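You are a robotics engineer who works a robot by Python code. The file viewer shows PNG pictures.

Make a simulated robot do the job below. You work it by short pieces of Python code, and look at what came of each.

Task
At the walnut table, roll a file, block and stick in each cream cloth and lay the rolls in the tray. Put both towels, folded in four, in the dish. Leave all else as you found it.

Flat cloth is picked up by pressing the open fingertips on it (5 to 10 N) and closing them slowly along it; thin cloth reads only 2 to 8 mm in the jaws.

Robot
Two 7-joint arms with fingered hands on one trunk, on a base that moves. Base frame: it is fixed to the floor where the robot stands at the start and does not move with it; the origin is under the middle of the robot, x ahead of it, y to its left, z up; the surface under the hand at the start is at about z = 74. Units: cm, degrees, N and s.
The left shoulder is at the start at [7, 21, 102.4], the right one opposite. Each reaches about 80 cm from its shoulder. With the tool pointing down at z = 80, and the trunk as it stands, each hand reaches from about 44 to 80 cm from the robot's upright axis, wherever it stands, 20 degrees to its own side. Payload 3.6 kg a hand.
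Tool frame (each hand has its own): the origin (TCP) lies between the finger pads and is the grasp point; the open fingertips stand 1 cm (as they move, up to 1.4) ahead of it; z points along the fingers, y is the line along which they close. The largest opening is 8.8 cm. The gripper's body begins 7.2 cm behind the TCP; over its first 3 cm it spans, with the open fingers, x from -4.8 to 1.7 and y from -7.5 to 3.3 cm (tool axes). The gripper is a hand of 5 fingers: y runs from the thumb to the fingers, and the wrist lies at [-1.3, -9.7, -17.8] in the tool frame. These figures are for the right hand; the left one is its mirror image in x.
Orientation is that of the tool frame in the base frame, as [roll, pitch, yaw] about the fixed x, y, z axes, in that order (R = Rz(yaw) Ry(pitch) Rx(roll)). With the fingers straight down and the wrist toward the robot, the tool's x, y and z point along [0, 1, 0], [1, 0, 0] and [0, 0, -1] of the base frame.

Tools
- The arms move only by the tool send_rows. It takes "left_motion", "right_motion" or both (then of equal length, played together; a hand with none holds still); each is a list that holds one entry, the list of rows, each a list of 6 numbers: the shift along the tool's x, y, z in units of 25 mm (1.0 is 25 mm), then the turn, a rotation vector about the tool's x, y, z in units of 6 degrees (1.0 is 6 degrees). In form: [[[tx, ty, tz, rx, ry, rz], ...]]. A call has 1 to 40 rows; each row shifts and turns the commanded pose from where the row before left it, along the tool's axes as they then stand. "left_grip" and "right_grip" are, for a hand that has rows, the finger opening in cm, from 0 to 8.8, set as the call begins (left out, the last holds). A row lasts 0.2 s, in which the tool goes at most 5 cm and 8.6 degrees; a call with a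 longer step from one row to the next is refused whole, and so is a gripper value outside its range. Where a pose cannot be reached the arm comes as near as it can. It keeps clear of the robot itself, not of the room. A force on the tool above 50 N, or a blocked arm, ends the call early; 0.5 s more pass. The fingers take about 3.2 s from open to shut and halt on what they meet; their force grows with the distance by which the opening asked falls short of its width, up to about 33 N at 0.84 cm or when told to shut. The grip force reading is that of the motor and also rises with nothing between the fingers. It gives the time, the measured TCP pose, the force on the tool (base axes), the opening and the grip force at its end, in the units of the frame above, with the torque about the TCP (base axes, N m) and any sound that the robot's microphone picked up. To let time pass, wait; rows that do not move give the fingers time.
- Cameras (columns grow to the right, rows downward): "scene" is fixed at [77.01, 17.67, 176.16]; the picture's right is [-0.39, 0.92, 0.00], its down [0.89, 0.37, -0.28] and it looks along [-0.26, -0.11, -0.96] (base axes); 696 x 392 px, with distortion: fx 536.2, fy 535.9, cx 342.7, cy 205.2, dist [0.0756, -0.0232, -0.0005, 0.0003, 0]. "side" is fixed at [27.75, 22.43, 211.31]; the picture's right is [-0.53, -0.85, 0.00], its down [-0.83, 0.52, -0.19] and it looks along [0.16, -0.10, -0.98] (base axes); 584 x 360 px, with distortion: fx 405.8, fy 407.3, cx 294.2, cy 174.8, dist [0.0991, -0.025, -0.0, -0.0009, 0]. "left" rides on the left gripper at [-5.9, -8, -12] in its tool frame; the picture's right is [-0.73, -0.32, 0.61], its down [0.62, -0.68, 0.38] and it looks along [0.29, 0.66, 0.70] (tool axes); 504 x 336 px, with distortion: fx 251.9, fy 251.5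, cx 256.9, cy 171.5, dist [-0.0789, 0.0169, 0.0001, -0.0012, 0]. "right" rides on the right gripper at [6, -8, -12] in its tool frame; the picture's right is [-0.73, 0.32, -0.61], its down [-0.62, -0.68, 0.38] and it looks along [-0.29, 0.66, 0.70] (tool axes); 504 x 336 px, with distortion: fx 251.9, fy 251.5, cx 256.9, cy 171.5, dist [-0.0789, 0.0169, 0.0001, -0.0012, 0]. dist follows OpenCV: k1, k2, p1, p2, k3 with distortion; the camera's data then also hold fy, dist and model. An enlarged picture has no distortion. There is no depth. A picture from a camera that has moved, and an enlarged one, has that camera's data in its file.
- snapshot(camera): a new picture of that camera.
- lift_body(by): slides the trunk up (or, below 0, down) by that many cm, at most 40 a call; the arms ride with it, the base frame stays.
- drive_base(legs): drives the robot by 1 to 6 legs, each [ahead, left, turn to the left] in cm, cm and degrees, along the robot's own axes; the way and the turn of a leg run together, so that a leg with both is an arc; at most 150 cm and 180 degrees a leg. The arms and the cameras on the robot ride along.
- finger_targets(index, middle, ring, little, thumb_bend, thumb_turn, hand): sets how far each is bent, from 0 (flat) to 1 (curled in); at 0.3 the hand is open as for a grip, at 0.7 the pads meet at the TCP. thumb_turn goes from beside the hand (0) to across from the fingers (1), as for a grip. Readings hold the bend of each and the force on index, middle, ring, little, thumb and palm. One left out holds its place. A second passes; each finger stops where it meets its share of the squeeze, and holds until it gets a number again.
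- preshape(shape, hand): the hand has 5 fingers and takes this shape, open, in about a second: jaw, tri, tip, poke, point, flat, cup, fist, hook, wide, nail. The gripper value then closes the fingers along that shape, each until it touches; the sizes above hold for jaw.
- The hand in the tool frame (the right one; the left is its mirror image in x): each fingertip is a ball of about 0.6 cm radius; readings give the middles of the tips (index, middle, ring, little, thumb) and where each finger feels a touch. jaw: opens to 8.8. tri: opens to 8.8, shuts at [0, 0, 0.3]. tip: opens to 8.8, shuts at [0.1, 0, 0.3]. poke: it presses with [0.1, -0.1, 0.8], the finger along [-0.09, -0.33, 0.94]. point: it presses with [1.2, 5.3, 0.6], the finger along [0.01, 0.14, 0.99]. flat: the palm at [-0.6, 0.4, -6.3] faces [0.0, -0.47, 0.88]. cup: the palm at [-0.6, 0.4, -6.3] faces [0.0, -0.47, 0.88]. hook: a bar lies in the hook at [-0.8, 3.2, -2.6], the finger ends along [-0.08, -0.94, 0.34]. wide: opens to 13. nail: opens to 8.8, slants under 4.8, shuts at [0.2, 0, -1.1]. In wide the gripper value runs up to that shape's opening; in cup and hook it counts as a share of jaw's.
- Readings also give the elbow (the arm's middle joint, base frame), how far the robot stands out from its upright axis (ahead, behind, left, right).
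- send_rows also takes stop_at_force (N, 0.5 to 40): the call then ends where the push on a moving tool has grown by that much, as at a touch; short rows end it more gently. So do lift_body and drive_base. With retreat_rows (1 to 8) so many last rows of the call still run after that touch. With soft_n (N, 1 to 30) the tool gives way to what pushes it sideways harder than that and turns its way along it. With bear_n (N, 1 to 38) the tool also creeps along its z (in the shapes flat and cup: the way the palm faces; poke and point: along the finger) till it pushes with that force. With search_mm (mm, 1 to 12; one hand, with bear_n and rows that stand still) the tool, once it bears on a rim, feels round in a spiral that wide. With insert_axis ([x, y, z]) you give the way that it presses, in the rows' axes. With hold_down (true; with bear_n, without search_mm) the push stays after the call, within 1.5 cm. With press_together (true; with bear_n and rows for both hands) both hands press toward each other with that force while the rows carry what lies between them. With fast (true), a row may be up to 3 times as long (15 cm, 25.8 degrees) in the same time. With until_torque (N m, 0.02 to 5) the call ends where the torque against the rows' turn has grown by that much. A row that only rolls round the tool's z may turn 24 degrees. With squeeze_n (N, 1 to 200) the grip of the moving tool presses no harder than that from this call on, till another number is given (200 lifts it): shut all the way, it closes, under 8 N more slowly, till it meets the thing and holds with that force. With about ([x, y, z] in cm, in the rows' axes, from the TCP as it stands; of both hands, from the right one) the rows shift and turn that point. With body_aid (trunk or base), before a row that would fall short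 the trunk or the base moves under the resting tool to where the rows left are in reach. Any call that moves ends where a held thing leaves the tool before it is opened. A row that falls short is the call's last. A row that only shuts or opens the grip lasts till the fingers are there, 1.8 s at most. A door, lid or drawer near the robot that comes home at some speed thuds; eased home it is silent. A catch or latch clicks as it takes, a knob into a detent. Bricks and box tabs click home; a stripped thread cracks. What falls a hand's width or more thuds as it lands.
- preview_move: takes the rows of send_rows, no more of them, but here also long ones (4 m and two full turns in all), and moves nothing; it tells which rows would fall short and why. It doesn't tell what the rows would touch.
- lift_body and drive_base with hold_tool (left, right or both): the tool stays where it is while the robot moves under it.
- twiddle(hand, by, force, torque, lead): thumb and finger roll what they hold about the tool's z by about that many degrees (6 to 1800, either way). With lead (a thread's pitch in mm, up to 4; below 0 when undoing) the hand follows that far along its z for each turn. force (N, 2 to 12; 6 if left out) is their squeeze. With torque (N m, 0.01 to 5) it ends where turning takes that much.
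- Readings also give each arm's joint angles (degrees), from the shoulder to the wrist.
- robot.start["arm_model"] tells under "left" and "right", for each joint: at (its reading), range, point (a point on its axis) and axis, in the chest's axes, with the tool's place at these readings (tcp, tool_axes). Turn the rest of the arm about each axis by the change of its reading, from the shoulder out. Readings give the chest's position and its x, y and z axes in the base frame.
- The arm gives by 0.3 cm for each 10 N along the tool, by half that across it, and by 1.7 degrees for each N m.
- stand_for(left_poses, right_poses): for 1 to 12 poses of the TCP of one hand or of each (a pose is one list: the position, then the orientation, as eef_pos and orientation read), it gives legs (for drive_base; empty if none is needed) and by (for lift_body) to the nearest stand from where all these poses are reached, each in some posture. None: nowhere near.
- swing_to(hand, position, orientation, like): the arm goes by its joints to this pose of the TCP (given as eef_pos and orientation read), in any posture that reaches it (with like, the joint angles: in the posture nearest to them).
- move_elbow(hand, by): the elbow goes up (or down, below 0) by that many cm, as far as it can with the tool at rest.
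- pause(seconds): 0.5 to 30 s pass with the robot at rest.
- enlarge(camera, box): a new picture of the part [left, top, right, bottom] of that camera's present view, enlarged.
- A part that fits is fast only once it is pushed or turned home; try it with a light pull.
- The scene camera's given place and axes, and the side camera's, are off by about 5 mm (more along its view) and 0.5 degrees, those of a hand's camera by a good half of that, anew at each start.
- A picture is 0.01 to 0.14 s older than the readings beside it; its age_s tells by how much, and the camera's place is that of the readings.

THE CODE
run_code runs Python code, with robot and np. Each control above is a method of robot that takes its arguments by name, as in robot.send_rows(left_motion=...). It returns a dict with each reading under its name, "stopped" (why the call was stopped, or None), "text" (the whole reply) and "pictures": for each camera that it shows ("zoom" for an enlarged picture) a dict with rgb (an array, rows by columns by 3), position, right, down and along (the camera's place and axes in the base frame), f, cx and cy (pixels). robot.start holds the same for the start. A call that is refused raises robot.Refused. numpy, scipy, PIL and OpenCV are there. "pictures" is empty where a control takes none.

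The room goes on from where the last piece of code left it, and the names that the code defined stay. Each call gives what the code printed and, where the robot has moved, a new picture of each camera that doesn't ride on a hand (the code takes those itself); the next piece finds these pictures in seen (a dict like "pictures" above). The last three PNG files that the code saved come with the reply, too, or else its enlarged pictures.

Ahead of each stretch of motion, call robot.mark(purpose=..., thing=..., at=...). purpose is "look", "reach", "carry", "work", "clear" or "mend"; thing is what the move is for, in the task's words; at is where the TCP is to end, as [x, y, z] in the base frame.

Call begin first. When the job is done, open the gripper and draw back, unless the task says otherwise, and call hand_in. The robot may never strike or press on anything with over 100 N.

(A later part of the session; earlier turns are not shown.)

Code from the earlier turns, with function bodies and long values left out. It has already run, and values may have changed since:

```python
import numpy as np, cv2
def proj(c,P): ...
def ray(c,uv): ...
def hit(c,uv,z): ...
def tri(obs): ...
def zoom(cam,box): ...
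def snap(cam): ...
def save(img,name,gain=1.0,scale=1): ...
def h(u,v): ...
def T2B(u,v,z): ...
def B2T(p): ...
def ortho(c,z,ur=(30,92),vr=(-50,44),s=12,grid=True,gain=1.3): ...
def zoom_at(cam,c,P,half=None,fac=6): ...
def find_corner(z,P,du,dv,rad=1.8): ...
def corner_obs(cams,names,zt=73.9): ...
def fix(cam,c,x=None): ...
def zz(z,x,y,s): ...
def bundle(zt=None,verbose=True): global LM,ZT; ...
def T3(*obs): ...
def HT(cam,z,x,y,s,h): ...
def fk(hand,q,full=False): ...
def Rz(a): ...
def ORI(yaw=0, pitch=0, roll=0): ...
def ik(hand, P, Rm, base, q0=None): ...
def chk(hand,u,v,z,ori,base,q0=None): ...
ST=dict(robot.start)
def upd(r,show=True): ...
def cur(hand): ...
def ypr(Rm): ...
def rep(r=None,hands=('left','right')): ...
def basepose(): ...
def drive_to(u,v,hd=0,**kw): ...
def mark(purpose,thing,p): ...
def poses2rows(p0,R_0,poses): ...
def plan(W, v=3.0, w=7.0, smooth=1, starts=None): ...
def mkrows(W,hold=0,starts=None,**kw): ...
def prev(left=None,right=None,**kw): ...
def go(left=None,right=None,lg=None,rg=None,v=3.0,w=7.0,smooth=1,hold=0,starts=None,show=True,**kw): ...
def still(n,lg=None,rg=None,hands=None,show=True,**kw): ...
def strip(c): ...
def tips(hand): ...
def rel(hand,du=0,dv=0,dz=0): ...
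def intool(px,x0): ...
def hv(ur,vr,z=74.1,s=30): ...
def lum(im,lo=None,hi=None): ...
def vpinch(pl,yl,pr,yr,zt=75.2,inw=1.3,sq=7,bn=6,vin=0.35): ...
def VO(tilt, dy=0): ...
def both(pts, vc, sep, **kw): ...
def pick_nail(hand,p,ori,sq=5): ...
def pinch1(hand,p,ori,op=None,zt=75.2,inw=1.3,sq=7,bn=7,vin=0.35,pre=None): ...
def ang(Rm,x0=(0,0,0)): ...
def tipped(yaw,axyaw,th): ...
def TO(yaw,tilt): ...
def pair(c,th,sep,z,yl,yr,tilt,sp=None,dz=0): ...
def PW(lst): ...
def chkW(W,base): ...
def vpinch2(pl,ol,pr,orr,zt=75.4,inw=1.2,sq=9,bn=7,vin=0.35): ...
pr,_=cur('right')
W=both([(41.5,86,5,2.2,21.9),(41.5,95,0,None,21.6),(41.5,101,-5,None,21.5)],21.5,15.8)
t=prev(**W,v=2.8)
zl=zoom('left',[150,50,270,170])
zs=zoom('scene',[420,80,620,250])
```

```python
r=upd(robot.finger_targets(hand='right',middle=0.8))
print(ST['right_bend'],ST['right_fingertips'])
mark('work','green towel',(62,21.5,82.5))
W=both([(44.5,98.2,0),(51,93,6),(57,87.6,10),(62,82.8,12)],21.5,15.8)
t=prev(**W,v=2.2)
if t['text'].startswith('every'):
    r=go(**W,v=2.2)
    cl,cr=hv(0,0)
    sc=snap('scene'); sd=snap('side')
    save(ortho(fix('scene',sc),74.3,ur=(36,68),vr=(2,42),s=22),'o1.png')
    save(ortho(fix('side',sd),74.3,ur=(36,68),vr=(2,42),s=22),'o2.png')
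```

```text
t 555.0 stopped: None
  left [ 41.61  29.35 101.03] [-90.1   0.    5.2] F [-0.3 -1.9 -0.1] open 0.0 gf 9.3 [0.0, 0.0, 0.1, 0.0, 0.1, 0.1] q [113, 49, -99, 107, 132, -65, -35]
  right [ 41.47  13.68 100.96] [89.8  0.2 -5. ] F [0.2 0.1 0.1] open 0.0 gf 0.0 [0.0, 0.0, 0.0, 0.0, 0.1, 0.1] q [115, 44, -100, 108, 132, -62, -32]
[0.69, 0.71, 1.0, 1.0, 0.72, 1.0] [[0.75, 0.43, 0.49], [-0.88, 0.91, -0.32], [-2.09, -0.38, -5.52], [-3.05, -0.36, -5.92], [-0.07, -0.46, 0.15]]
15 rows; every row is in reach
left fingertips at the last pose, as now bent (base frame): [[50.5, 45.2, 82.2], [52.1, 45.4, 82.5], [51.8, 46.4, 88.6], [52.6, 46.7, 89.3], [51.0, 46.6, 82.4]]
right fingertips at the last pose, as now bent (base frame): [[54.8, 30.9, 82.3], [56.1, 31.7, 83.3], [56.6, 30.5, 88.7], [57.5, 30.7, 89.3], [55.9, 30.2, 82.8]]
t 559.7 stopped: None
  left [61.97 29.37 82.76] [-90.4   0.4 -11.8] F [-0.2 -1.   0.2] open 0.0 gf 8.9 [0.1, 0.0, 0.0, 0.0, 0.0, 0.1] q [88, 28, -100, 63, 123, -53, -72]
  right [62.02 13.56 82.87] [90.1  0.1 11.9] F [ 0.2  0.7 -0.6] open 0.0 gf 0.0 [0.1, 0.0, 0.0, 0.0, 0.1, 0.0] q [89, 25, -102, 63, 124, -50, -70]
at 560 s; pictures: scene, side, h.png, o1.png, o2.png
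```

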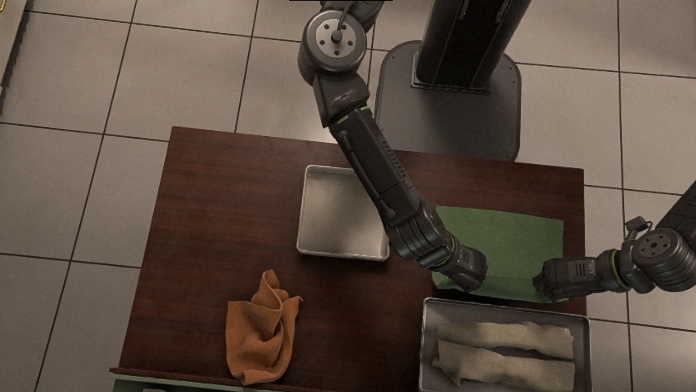

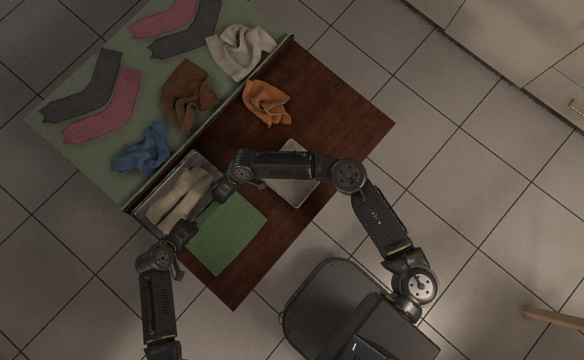

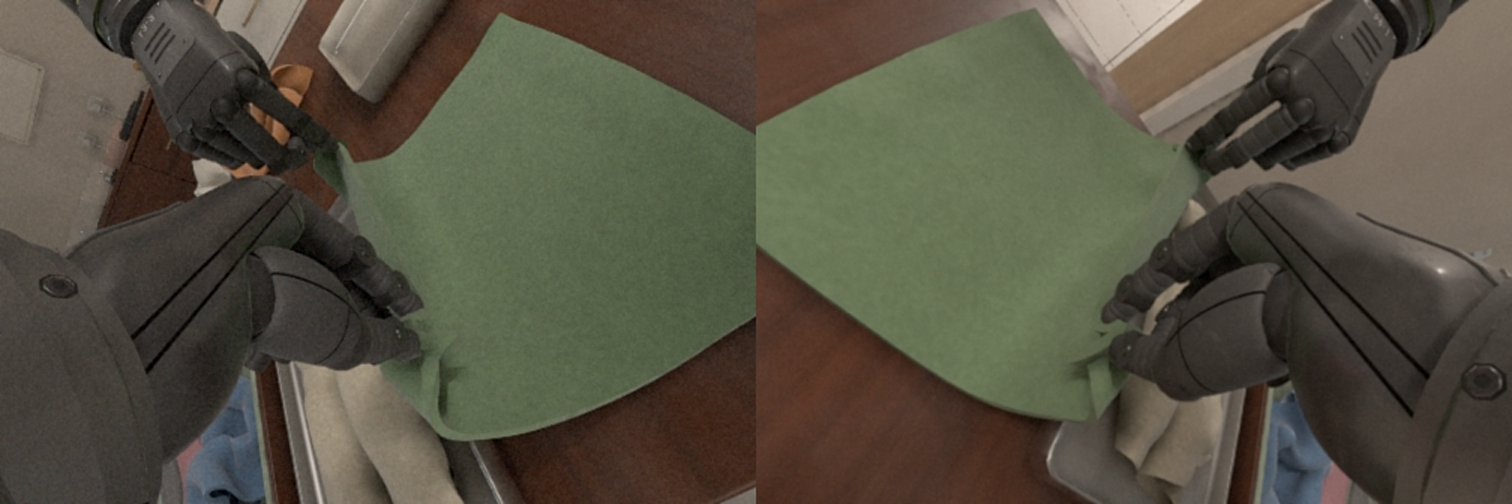

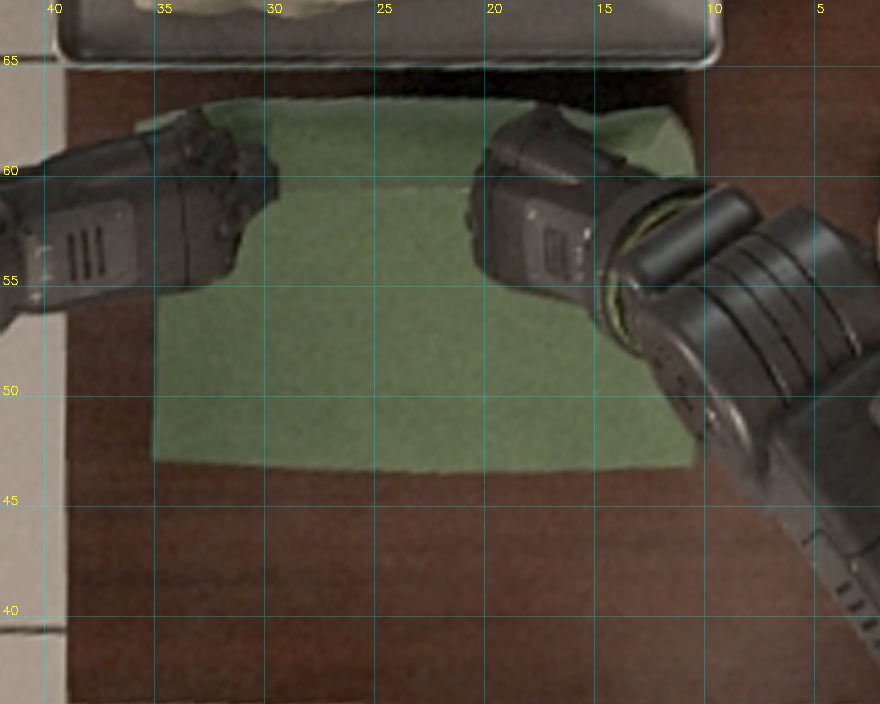

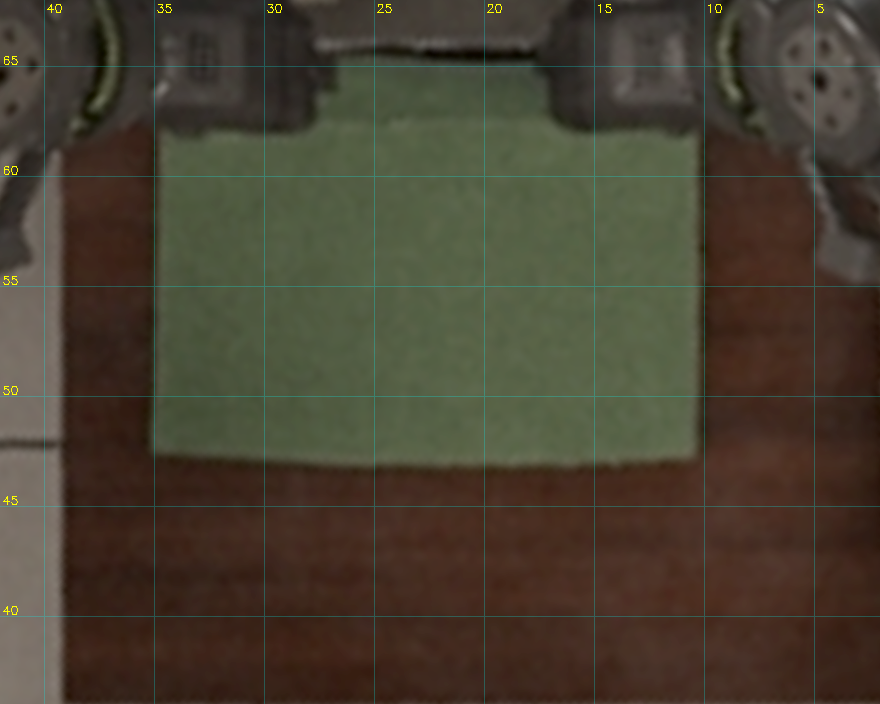

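```python
mark('work','green towel',(48.2,22.7,76.2))
W=both([(57,82.4,12,None,22.1),(51.5,80,12,None,22.6),(48.2,77.9,10,1.2,22.7),(48.2,76.4,8,0.7,22.7)],22.7,15.9)
t=prev(**W,v=1.6)
if t['text'].startswith('every'):
    r=go(**W,v=1.6)
    cl,cr=hv(0,0)
    sc=snap('scene'); sd=snap('side')
    save(ortho(fix('scene',sc),74.6,ur=(40,66),vr=(2,42),s=22),'o1.png')
    zs=zoom('scene',[415,180,585,290]);save(lum(zs['rgb']),'z1.png',1,1.8)
```

```text
15 rows; every row is in reach
left fingertips at the last pose, as now bent (base frame): [[36.9, 42.4, 75.9], [38.5, 42.7, 76.0], [38.7, 43.8, 82.1], [39.5, 44.2, 82.8], [37.5, 43.8, 76.0]]
right fingertips at the last pose, as now bent (base frame): [[41.2, 28.1, 75.9], [42.8, 27.9, 77.5], [43.4, 27.9, 82.1], [44.3, 28.1, 82.7], [42.3, 27.4, 76.3]]
t 563.0 stopped: None
  left [48.2  30.64 76.39] [-89.8  -0.4  -8.1] F [-0.1 -1.2  0. ] open 0.0 gf 8.5 [0.0, 0.0, 0.0, 0.0, 0.0, 0.1] q [88, 46, -111, 100, 109, -35, -53]
  right [48.19 14.79 76.44] [89.9  0.1  8.1] F [0.8 0.3 0. ] open 0.0 gf 0.0 [0.0, 0.0, 0.0, 0.0, 0.1, 0.1] q [92, 36, -117, 99, 107, -29, -44]
at 563 s; pictures: scene, side, h.png, o1.png, z1.png
```

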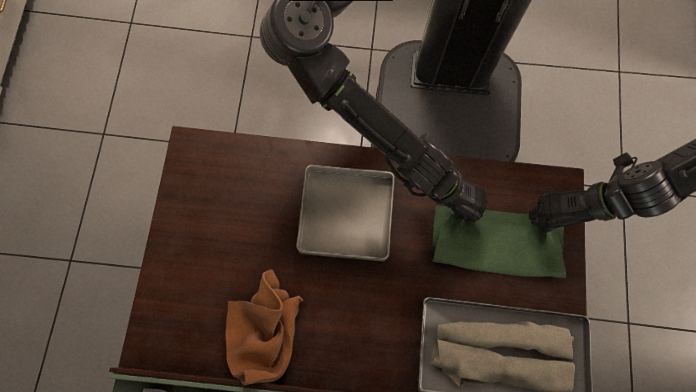

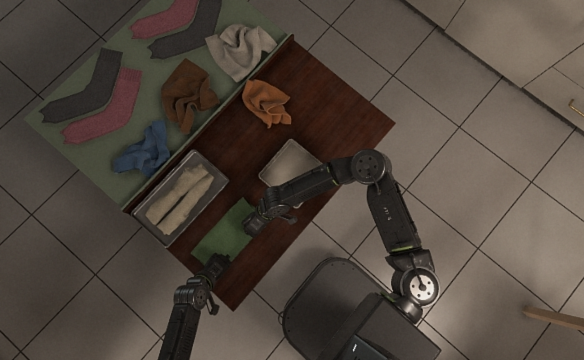

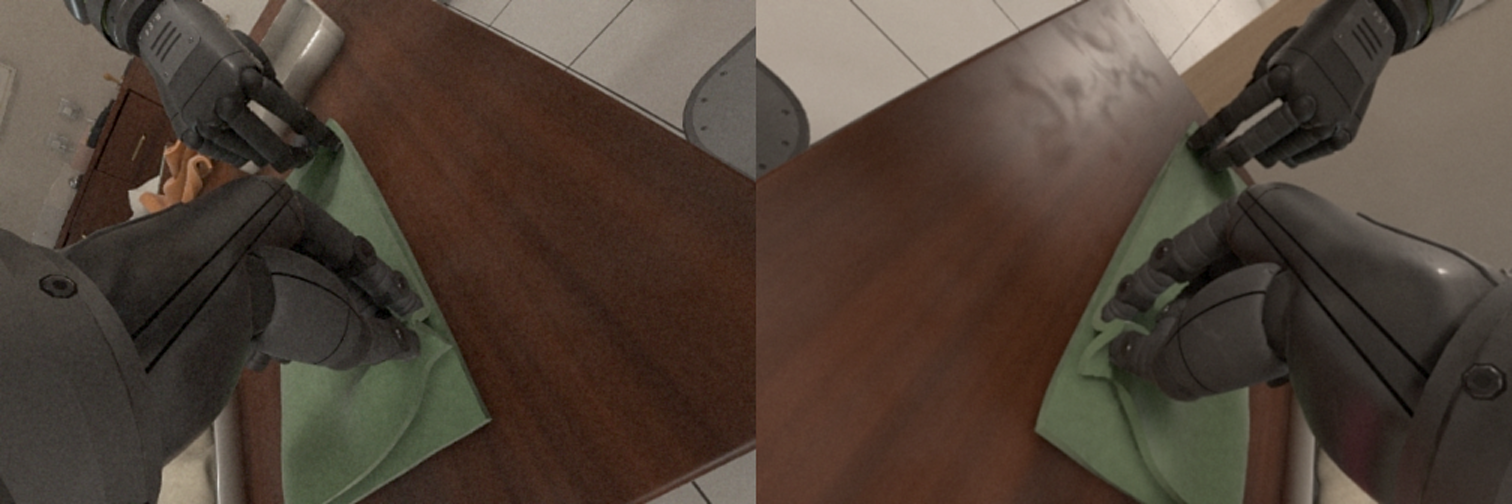

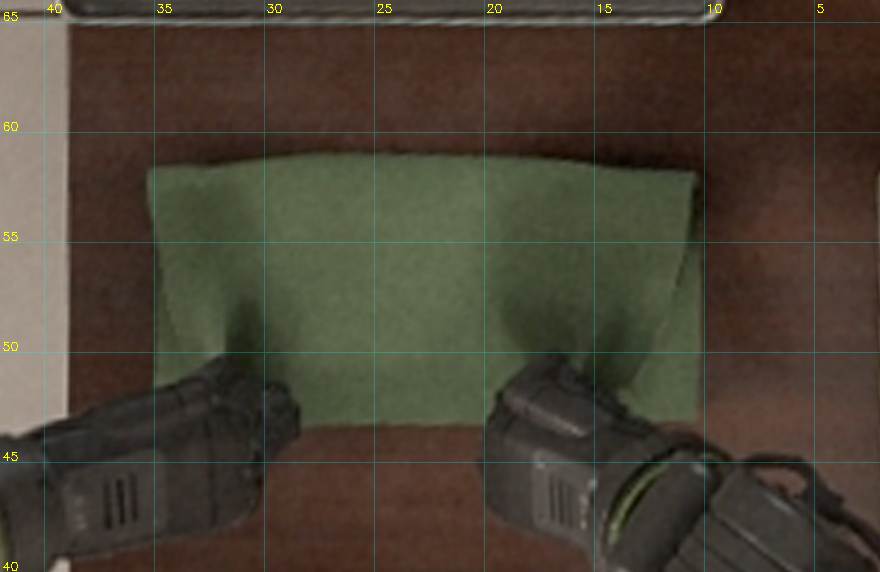

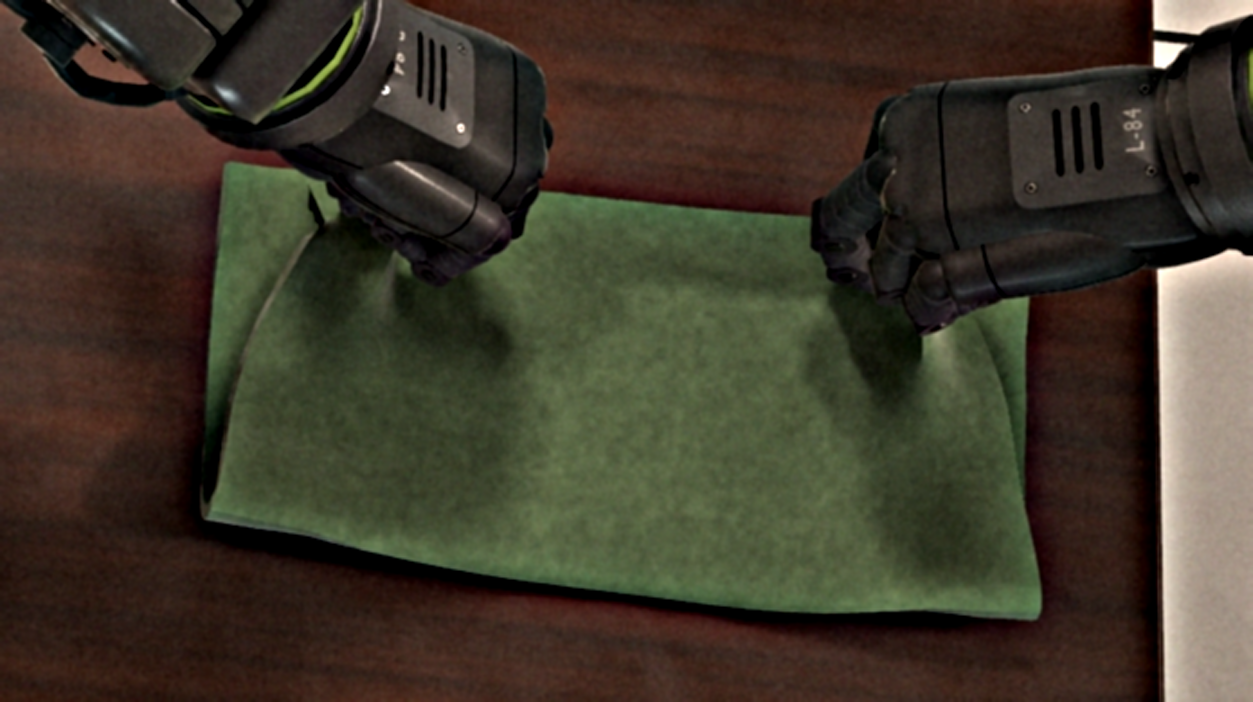

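```python
mark('clear','green towel',(48.2,22.7,80))
L=[((48.2,30.8,76.0),(-90,0,-8),0.3),((48.1,32.3,76.0),(-90,0,-8),0.3)]
R=[((48.2,14.6,76.0),(90,0,8),0.3),((48.1,13.1,76.0),(90,0,8),0.3)]
r=go(left=L,right=R,lg=3.0,rg=3.0,smooth=0,hold=1,show=False)
L=[((48.2,33,78),(-88,0,-6),1.0),((50,37,83),(-70,0,0))]
R=[((48.2,12.4,78),(88,0,6),1.0),((50,8,83),(65,0,0))]
r=go(left=L,right=R)
cl,cr=hv(0,0)
sc=snap('scene'); sd=snap('side')
save(ortho(fix('scene',sc),74.6,ur=(40,66),vr=(2,42),s=22),'o1.png')
zs=zoom('scene',[415,180,585,290]);save(lum(zs['rgb']),'z1.png',1,1.8)
```

```text
t 567.5 stopped: None
  left [49.94 37.   83.  ] [-70.4   0.2  -0. ] F [-0.8 -1.3 -0.3] open 2.89 gf 0.1 [0.0, 0.0, 0.0, 0.1, 0.1, 0.0] q [97, 54, -111, 100, 114, -42, -38]
  right [50.    7.99 82.92] [65.2  0.  -0.1] F [ 0.8 -1.4 -0.4] open 3.0 gf 0.1 [0.1, 0.0, 0.0, 0.0, 0.0, 0.1] q [103, 47, -120, 104, 108, -32, -20]
at 567 s; pictures: scene, side, h.png, o1.png, z1.png
```

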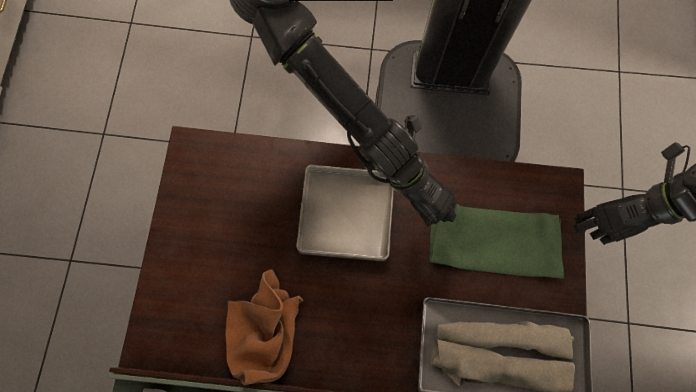

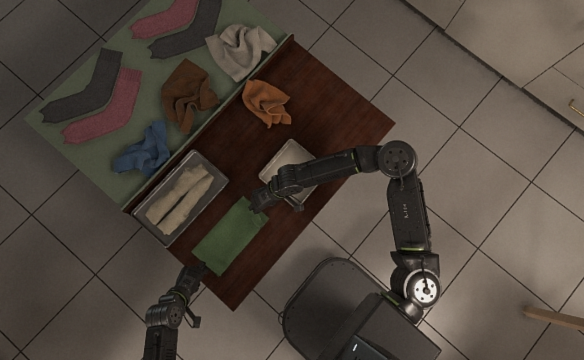

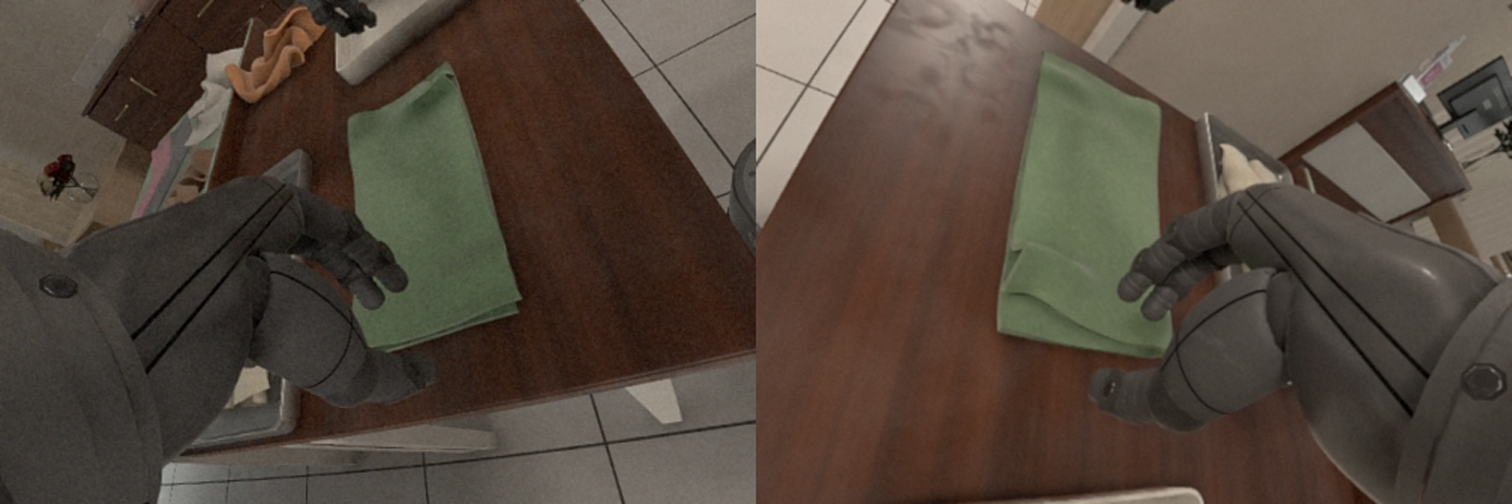

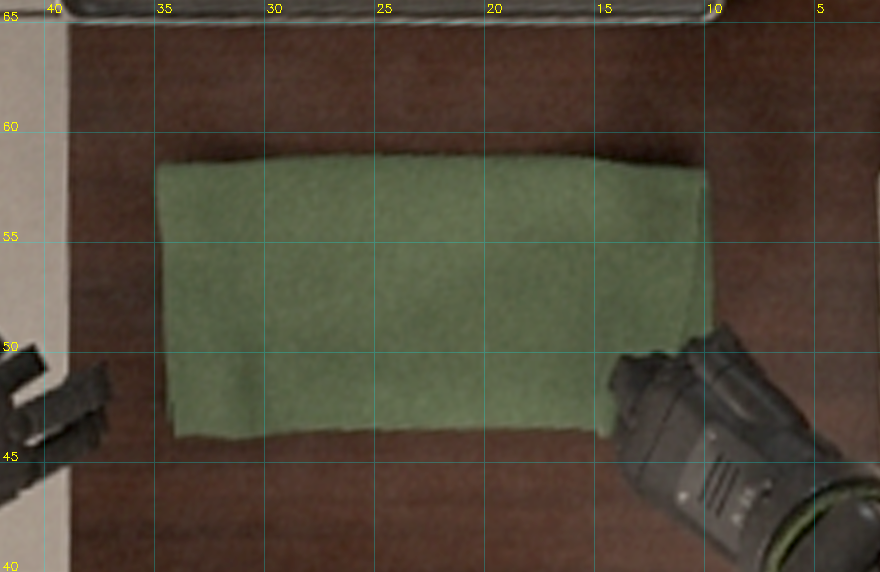

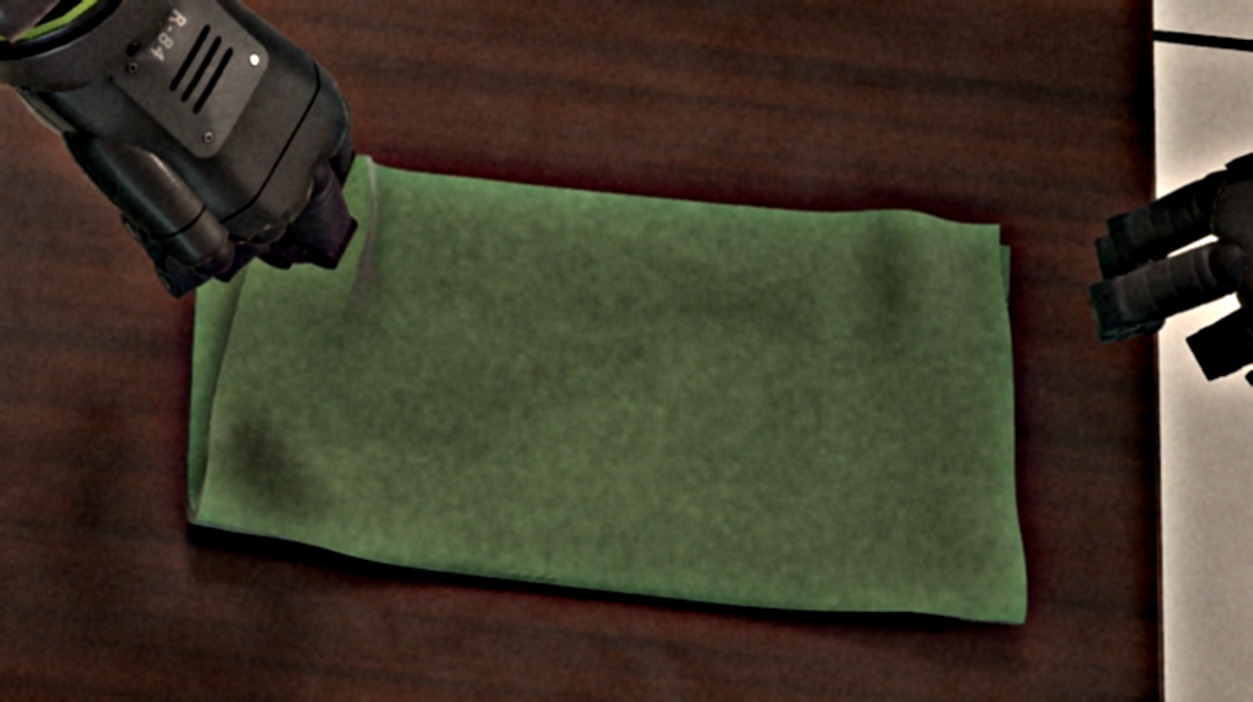

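```python
zr=zoom('right',[145,140,295,250]);save(lum(zr['rgb']),'z2.png',1,2.0)
zl=zoom('left',[225,30,325,100]);save(lum(zl['rgb']),'z1.png',1,2.0)
for x,y in [(997,331),(1010,293),(1024,246),(1010,250)]: print(HT('right',cr,x-756,y,1.5,74.6),HT('right',cr,x-756,y,1.5,75.6))
for x,y in [(517,312),(521,299),(390,350)]: print(HT('left',cl,x,y,1.5,74.5))
```

```text
[47.14  9.49 74.6 ] [46.86  9.19 75.6 ]
[47.51 11.82 74.6 ] [47.22 11.4  75.6 ]
[47.9  15.08 74.6 ] [47.58 14.5  75.6 ]
[47.09 14.53 74.6 ] [46.81 13.98 75.6 ]
[47.1  34.89 74.5 ]
[46.68 34.21 74.5 ]
[56.29 34.89 74.5 ]
at 567 s; pictures: z2.png, z1.png
```

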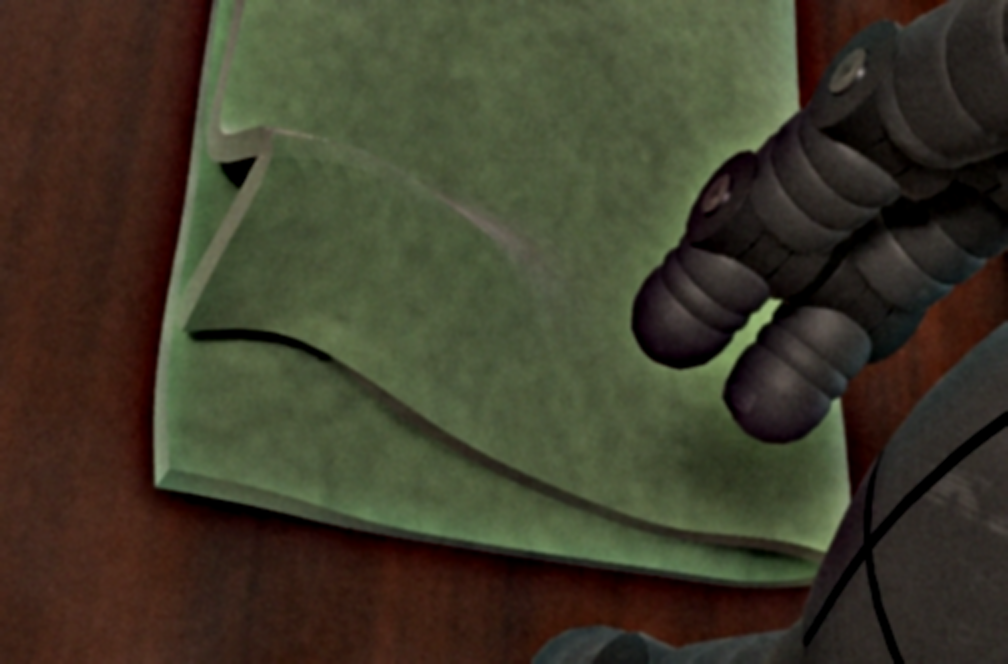

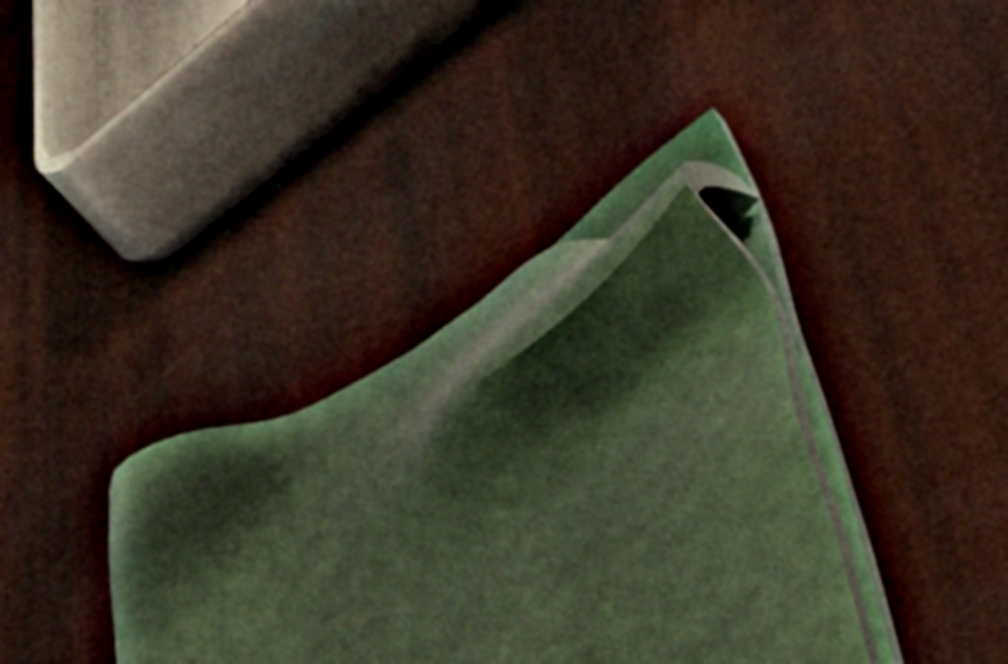

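```python
mark('work','green towel',(47.9,9.5,75.9))
R=[((48.0,14.0,79),(85,0,3),2.0),((48.0,14.3,75.9),(88,0,3),0.9),((48.0,12,75.85),(88,0,3),0.6),((48.0,9.2,75.85),(88,0,3),0.7),((48.5,7,79),(82,0,3),1.5),((50,-3,85),(70,0,0))]
L=[((51,36,82.5),(-50,0,0)),((51.5,35,82),(-36,0,0)),((52,34.3,81.5),(-24,0,0)),((52.3,33.8,81),(-12,0,0)),((52.4,33.4,80),(-4,0,0)),((52.4,33.3,78.6),(0,0,0))]
t=prev(left=L,right=R,smooth=0)
if t['text'].startswith('every'):
    r=go(left=L,right=R,lg=4.0,smooth=0)
    print(tips('left'))
    cl,cr=hv(0,0)
    sc=snap('scene'); sd=snap('side')
    save(ortho(fix('scene',sc),74.6,ur=(40,66),vr=(2,42),s=22),'o1.png')
    zs=zoom('scene',[415,180,585,290]);save(lum(zs['rgb']),'z1.png',1,1.8)
```

```text
22 rows; every row is in reach
left fingertips at the last pose, as now bent (base frame): [[43.1, 46.7, 78.3], [42.7, 48.1, 78.4], [39.7, 48.6, 83.2], [39.3, 49.5, 83.8], [38.8, 46.2, 78.3]]
right fingertips at the last pose, as now bent (base frame): [[48.3, 13.5, 84.8], [49.7, 13.4, 84.8], [50.9, 10.7, 89.8], [51.8, 10.6, 90.3], [48.7, 9.2, 84.8]]
t 572.4 stopped: None
  left [52.41 33.25 78.65] [0.1 0.  0.2] F [-0.4 -0.4  0.4] open 3.77 gf 0.0 [0.1, 0.0, 0.1, 0.1, 0.0, 0.0] q [92, 41, -114, 111, 43, -61, 88]
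  right [50.04 -3.07 85.13] [70.   0.   0.1] F [-0.3 -0.3 -0.2] open 3.0 gf 0.2 [0.0, 0.0, 0.0, 0.0, 0.1, 0.0] q [101, 61, -113, 98, 121, -48, -48]
[[55.03405116 32.55654952 78.26244583]
 [55.01160762 33.95657377 78.2775588 ]
 [51.73927911 35.28785594 83.14292147]
 [51.69770406 36.19025763 83.84977556]
 [49.70280228 33.26745088 78.3199322 ]]
at 572 s; pictures: scene, side, h.png, o1.png, z1.png
```

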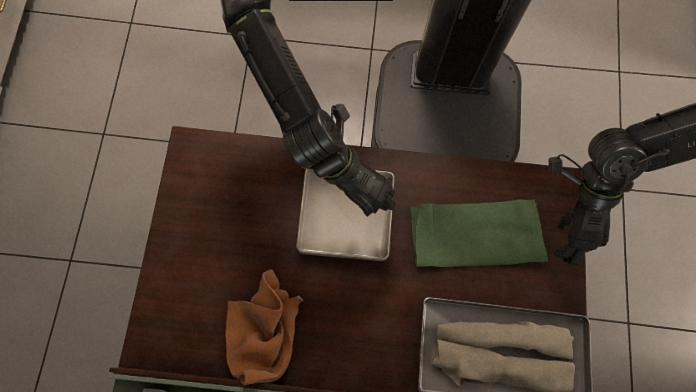

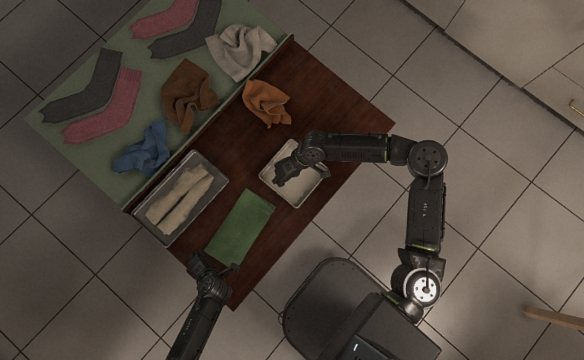

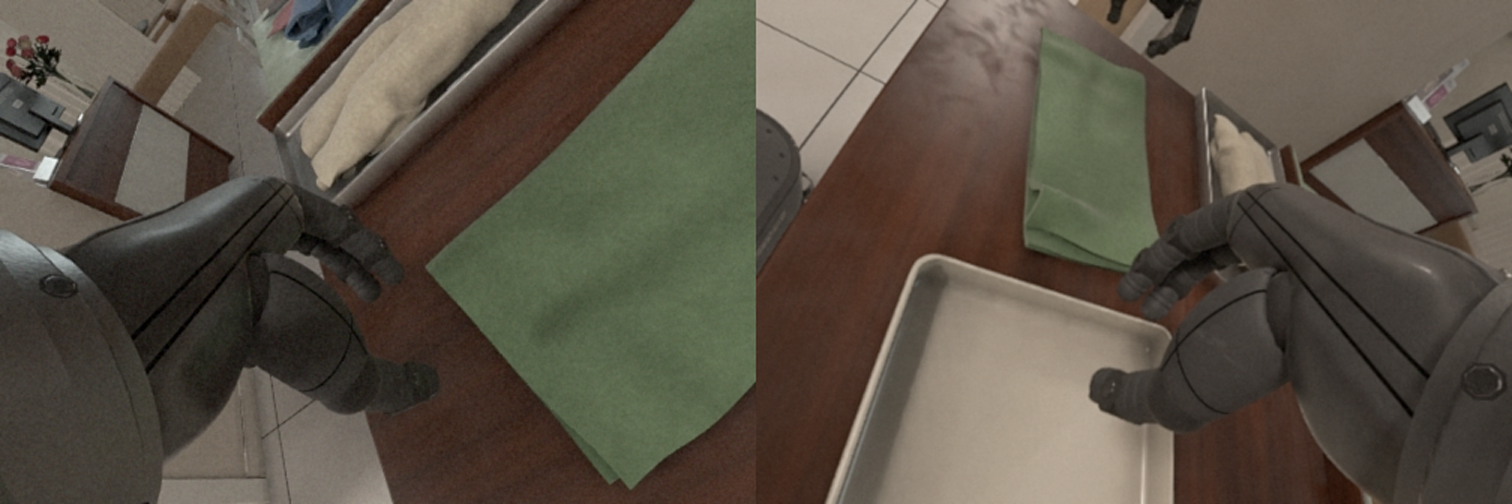

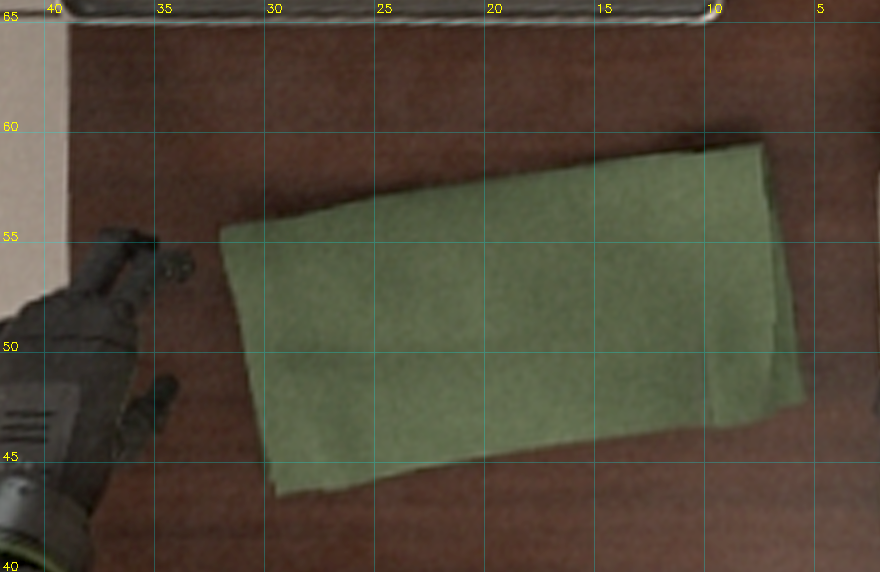

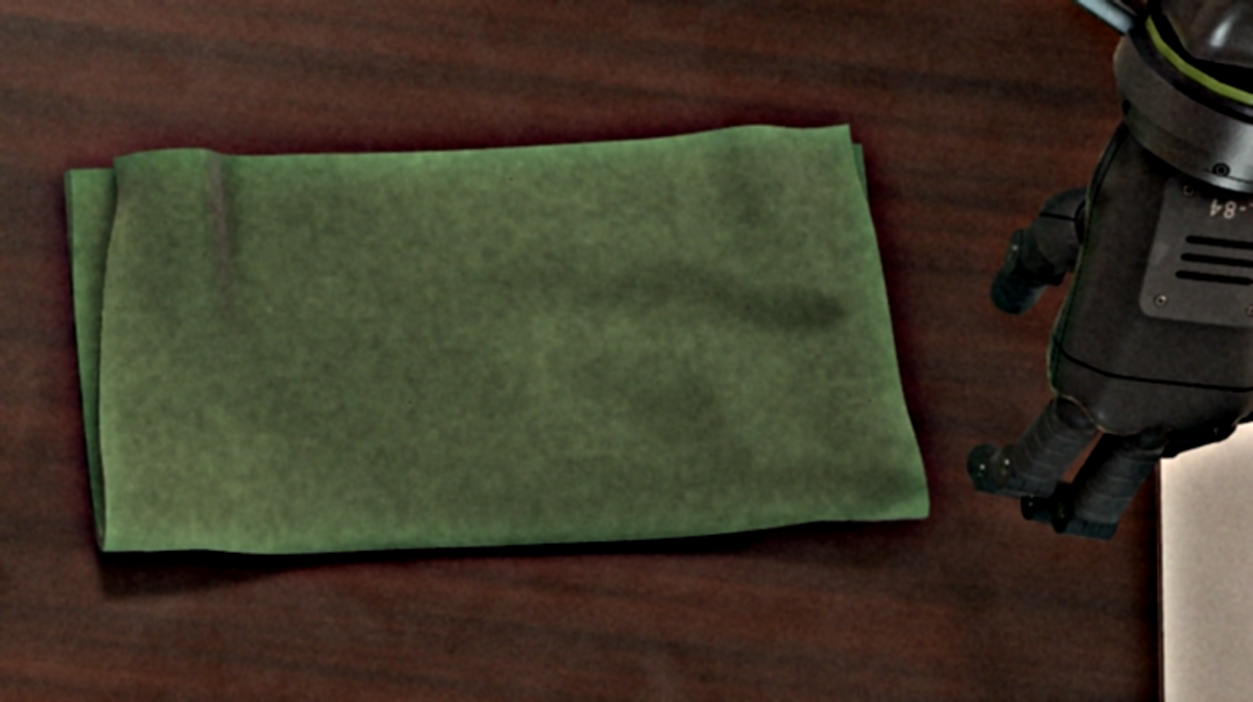

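```python
a=HT('left',cl,632,489,1.5,74.7);b=HT('left',cl,426,266,1.5,75.0);print(a,b,HT('left',cl,520,375,1.5,74.7))
d=(b-a)[:2];yaw=float(np.degrees(np.arctan2(d[1],d[0])));d/=np.linalg.norm(d);n=np.array([d[1],-d[0]])
c=(a+b)[:2]/2+1.5*n-0.2*d;print(c,yaw)
mark('reach','green towel',(c[0],c[1],75.7))
r=pinch1('left',c,(yaw,-2,0),zt=75.9,bn=9,inw=0,sq=10,pre=((c[0]+0.2,c[1]+0.3,77.8),(yaw,-2,0),1.6))
p,_=cur('left')
r=go(left=[((p[0],p[1]-0.4,79.5),(yaw,0,0))],v=1.0,smooth=0)
print(ST['left_fingertips'])
cl,cr=hv(0,0)
zr=zoom('right',[160,0,290,130]);save(lum(zr['rgb']),'z2.png',1,1.6)
```

```text
[43.77 29.39 74.7 ] [56.47 31.83 75.  ] [48.98 30.63 74.7 ]
[50.20660506 29.09920565] 10.875486906482337
t 575.6 stopped: None
  left [50.26 29.06 75.5 ] [10.8 -1.9  0.2] F [-0.   0.3  8.6] open 4.07 gf 0.1 [0.0, 0.0, 0.0, 0.1, 0.0, 0.0] q [89, 30, -117, 110, 38, -73, 109]
t 579.3 stopped: None
  left [50.29 29.06 75.55] [10.8 -1.9  0.2] F [-0.4 -0.6  9.2] open 0.0 gf 10.2 [0.0, 0.1, 0.1, 0.2, 0.0, 0.0] q [89, 30, -117, 110, 38, -73, 109]
  right [50.   -3.08 85.16] [70.   0.   0.2] F [-0.  -0.7 -0.4] open 3.0 gf 0.0 [0.0, 0.0, 0.1, 0.0, 0.0, 0.1] q [101, 61, -113, 98, 121, -48, -48]
[[-0.81, -0.18, 0.16], [0.59, -0.16, 0.34], [2.11, -0.45, -5.49], [3.04, -0.52, -5.94], [-0.05, -1.83, 0.34]]
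t 580.7 stopped: None
  left [50.22 28.67 79.16] [10.8 -0.3 -0. ] F [-0.6 -0.9 -1.1] open 0.0 gf 9.6 [0.1, 0.0, 0.0, 0.0, 0.0, 0.0] q [96, 29, -118, 112, 46, -72, 108]
[[-0.76, -0.12, 0.22], [0.59, -0.12, 0.45], [2.08, -0.37, -5.48], [3.04, -0.52, -5.94], [-0.03, -1.86, 0.37]]
at 581 s; pictures: scene, side, h.png, z2.png
```

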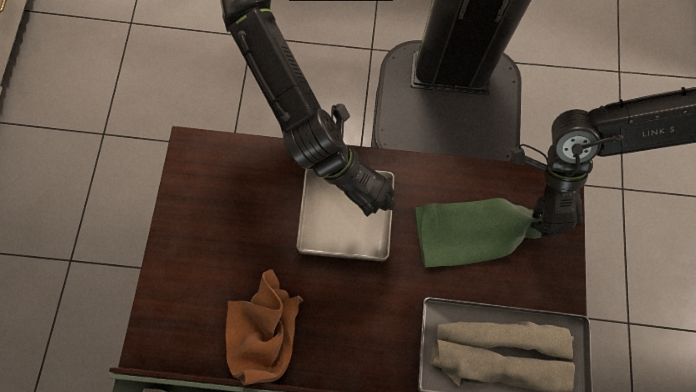

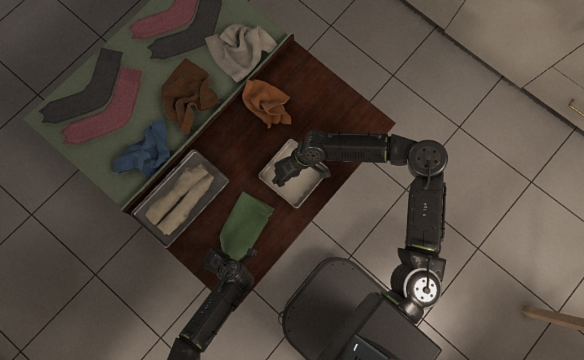

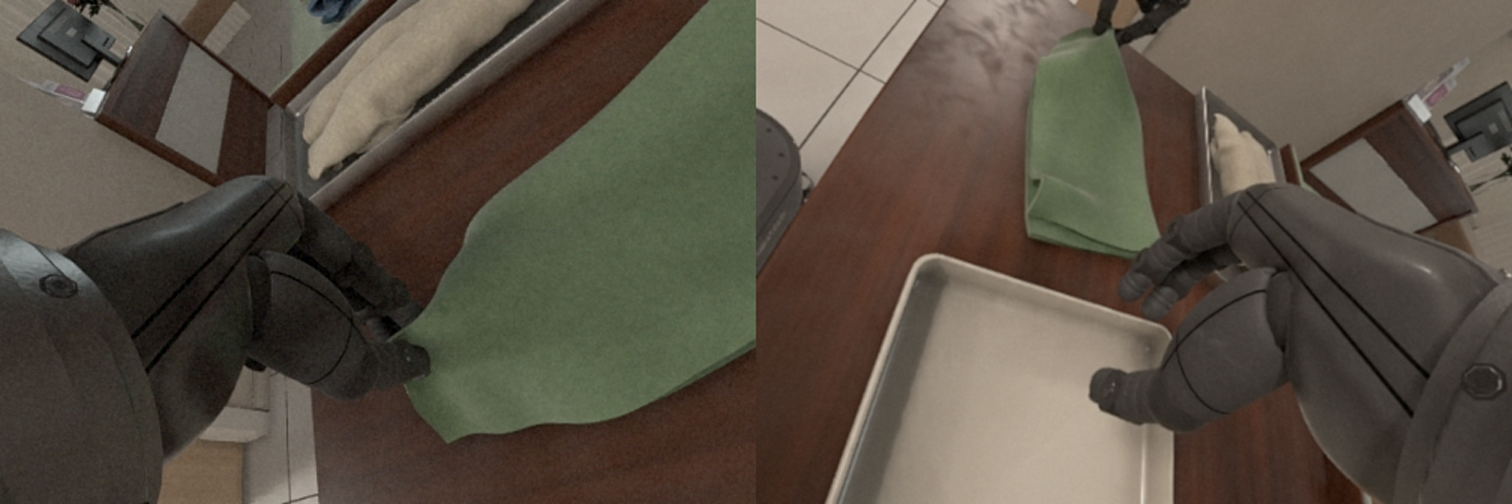

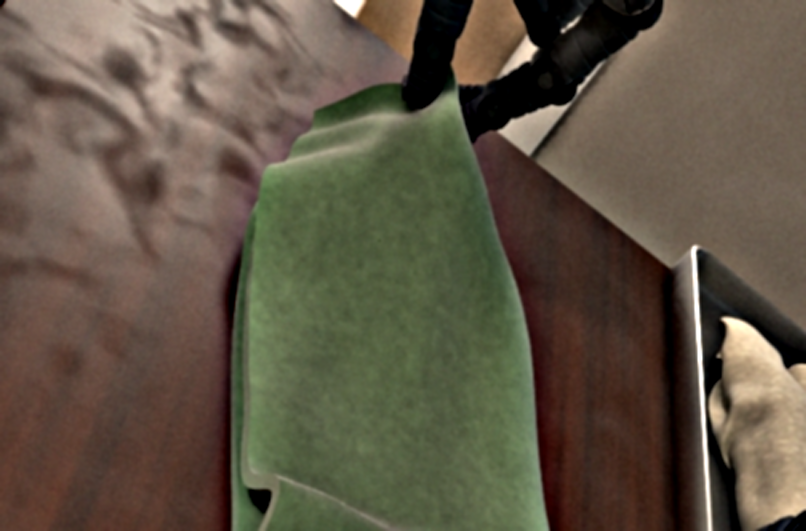

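```python
sc=snap('scene'); sd=snap('side')
for x,y in [(925,262),(1168,330)]: print(HT('right',cr,x-756,y,1.5,76.9))
save(ortho(fix('scene',sc),76.9,ur=(38,64),vr=(-20,6),s=25),'o1.png')
for base in [(-1.5,-8,0,107.5),(-1.5,-16,0,107.5),(2,-16,0,107.5)]:
    print(base);q=ST['left_joint angles']
    for p_,o in [((51,-1,101),(0,0,0)),((51,-1,101),(0,0,-15)),((51,-12.5,86),(0,0,0)),((51,-2.5,76.5),(0,0,0))]: q=chk('left',*p_,o,base,q)
```

```text
[42.52  0.65 76.9 ]
[59.15  1.5  76.9 ]
(-1.5, -8, 0, 107.5)
left (51, -1, 101) (0, 0, 0) err 0.0 0.0 [ 123.   31. -109.  108.   80.  -71.   79.] elbow [ 29.  27. 122.]
left (51, -1, 101) (0, 0, -15) err 0.0 0.0 [ 134.   18. -122.  104.   87.  -71.   76.] elbow [ 28.  20. 127.]
left (51, -12.5, 86) (0, 0, 0) err 0.0 0.0 [ 112.    5. -122.   98.   68.  -60.  103.] elbow [ 34.  13. 118.]
left (51, -2.5, 76.5) (0, 0, 0) err 0.0 0.0 [ 103.   18. -132.  105.   47.  -54.  110.] elbow [ 35.  21. 113.]
(-1.5, -16, 0, 107.5)
left (51, -1, 101) (0, 0, 0) err 0.0 0.0 [ 123.   45. -109.  113.   78.  -71.   70.] elbow [ 26.  25. 119.]
left (51, -1, 101) (0, 0, -15) err 0.0 0.0 [ 134.   32. -124.  111.   82.  -71.   70.] elbow [ 26.  19. 125.]
left (51, -12.5, 86) (0, 0, 0) err 0.0 0.0 [ 111.   21. -122.  108.   61.  -61.   99.] elbow [ 33.  14. 117.]
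left (51, -2.5, 76.5) (0, 0, 0) err 0.0 0.0 [ 102.   35. -131.  110.   41.  -53.  101.] elbow [ 32.  21. 111.]
(2, -16, 0, 107.5)
left (51, -1, 101) (0, 0, 0) err 0.0 0.0 [ 128.   48. -112.  121.   79.  -71.   74.] elbow [ 27.  26. 121.]
left (51, -1, 101) (0, 0, -15) err 0.0 0.0 [ 140.   34. -126.  119.   83.  -71.   75.] elbow [ 27.  20. 127.]
left (51, -12.5, 86) (0, 0, 0) err 0.0 0.0 [ 114.   21. -124.  116.   60.  -63.  106.] elbow [ 36.  14. 118.]
left (51, -2.5, 76.5) (0, 0, 0) err 0.0 0.0 [ 104.   35. -134.  118.   38.  -56.  108.] elbow [ 35.  21. 112.]
at 581 s; pictures: o1.png
```

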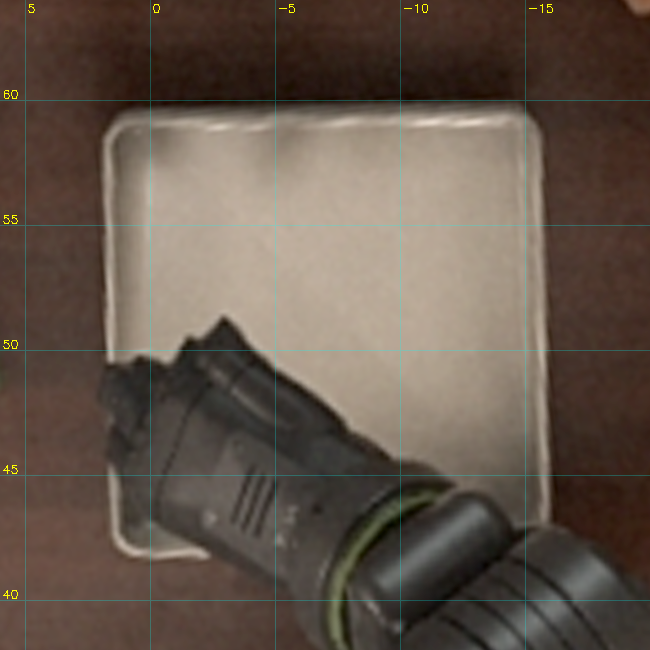

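```python
mark('carry','green towel',(51.3,-2,101))
L=[((50,27,87),(8,0,-4)),((49.7,26.5,95),(4,0,-8)),((49.6,27,102),(1.3,0,-10))]
t=prev(left=L,v=2.6)
if t['text'].startswith('every'):
    r=go(left=L,v=2.6)
    drive_to(0.3,-9.2)
    cl,cr=hv(0,0)
    zs=zoom('scene',[280,110,460,280]);save(lum(zs['rgb']),'z1.png',1,1.6)
```

```text
11 rows; every row is in reach
left fingertips at the last pose, as now bent (base frame): [[40.1, 39.3, 101.7], [39.7, 40.5, 101.7], [39.3, 40.8, 107.8], [38.9, 41.7, 108.4], [38.3, 39.4, 101.7]]
t 583.6 stopped: None
  left [ 49.71  26.84 101.94] [  1.8   0.1 -10.1] F [ 0.  -0.3 -1.2] open 0.0 gf 10.5 [0.0, 0.0, 0.1, 0.0, 0.1, 0.1] q [137, 21, -121, 108, 89, -70, 80]
t 586.2 stopped: None
  left [ 51.52  -2.57 102.  ] [  1.2   0.1 -10.3] F [-0.3 -0.4 -0.6] open 0.0 gf 9.9 [0.0, 0.0, 0.0, 0.1, 0.0, 0.0] q [137, 21, -121, 108, 89, -70, 80]
  right [ 51.79 -32.46  85.1 ] [69.9  0.   0.1] F [ 0.  -1.   0.1] open 3.0 gf 0.1 [0.1, 0.1, 0.0, 0.0, 0.1, 0.0] q [102, 61, -114, 98, 121, -48, -48]
base [  0.46  -9.58  -0.2  107.43]
at 587 s; pictures: scene, side, h.png, z1.png
```

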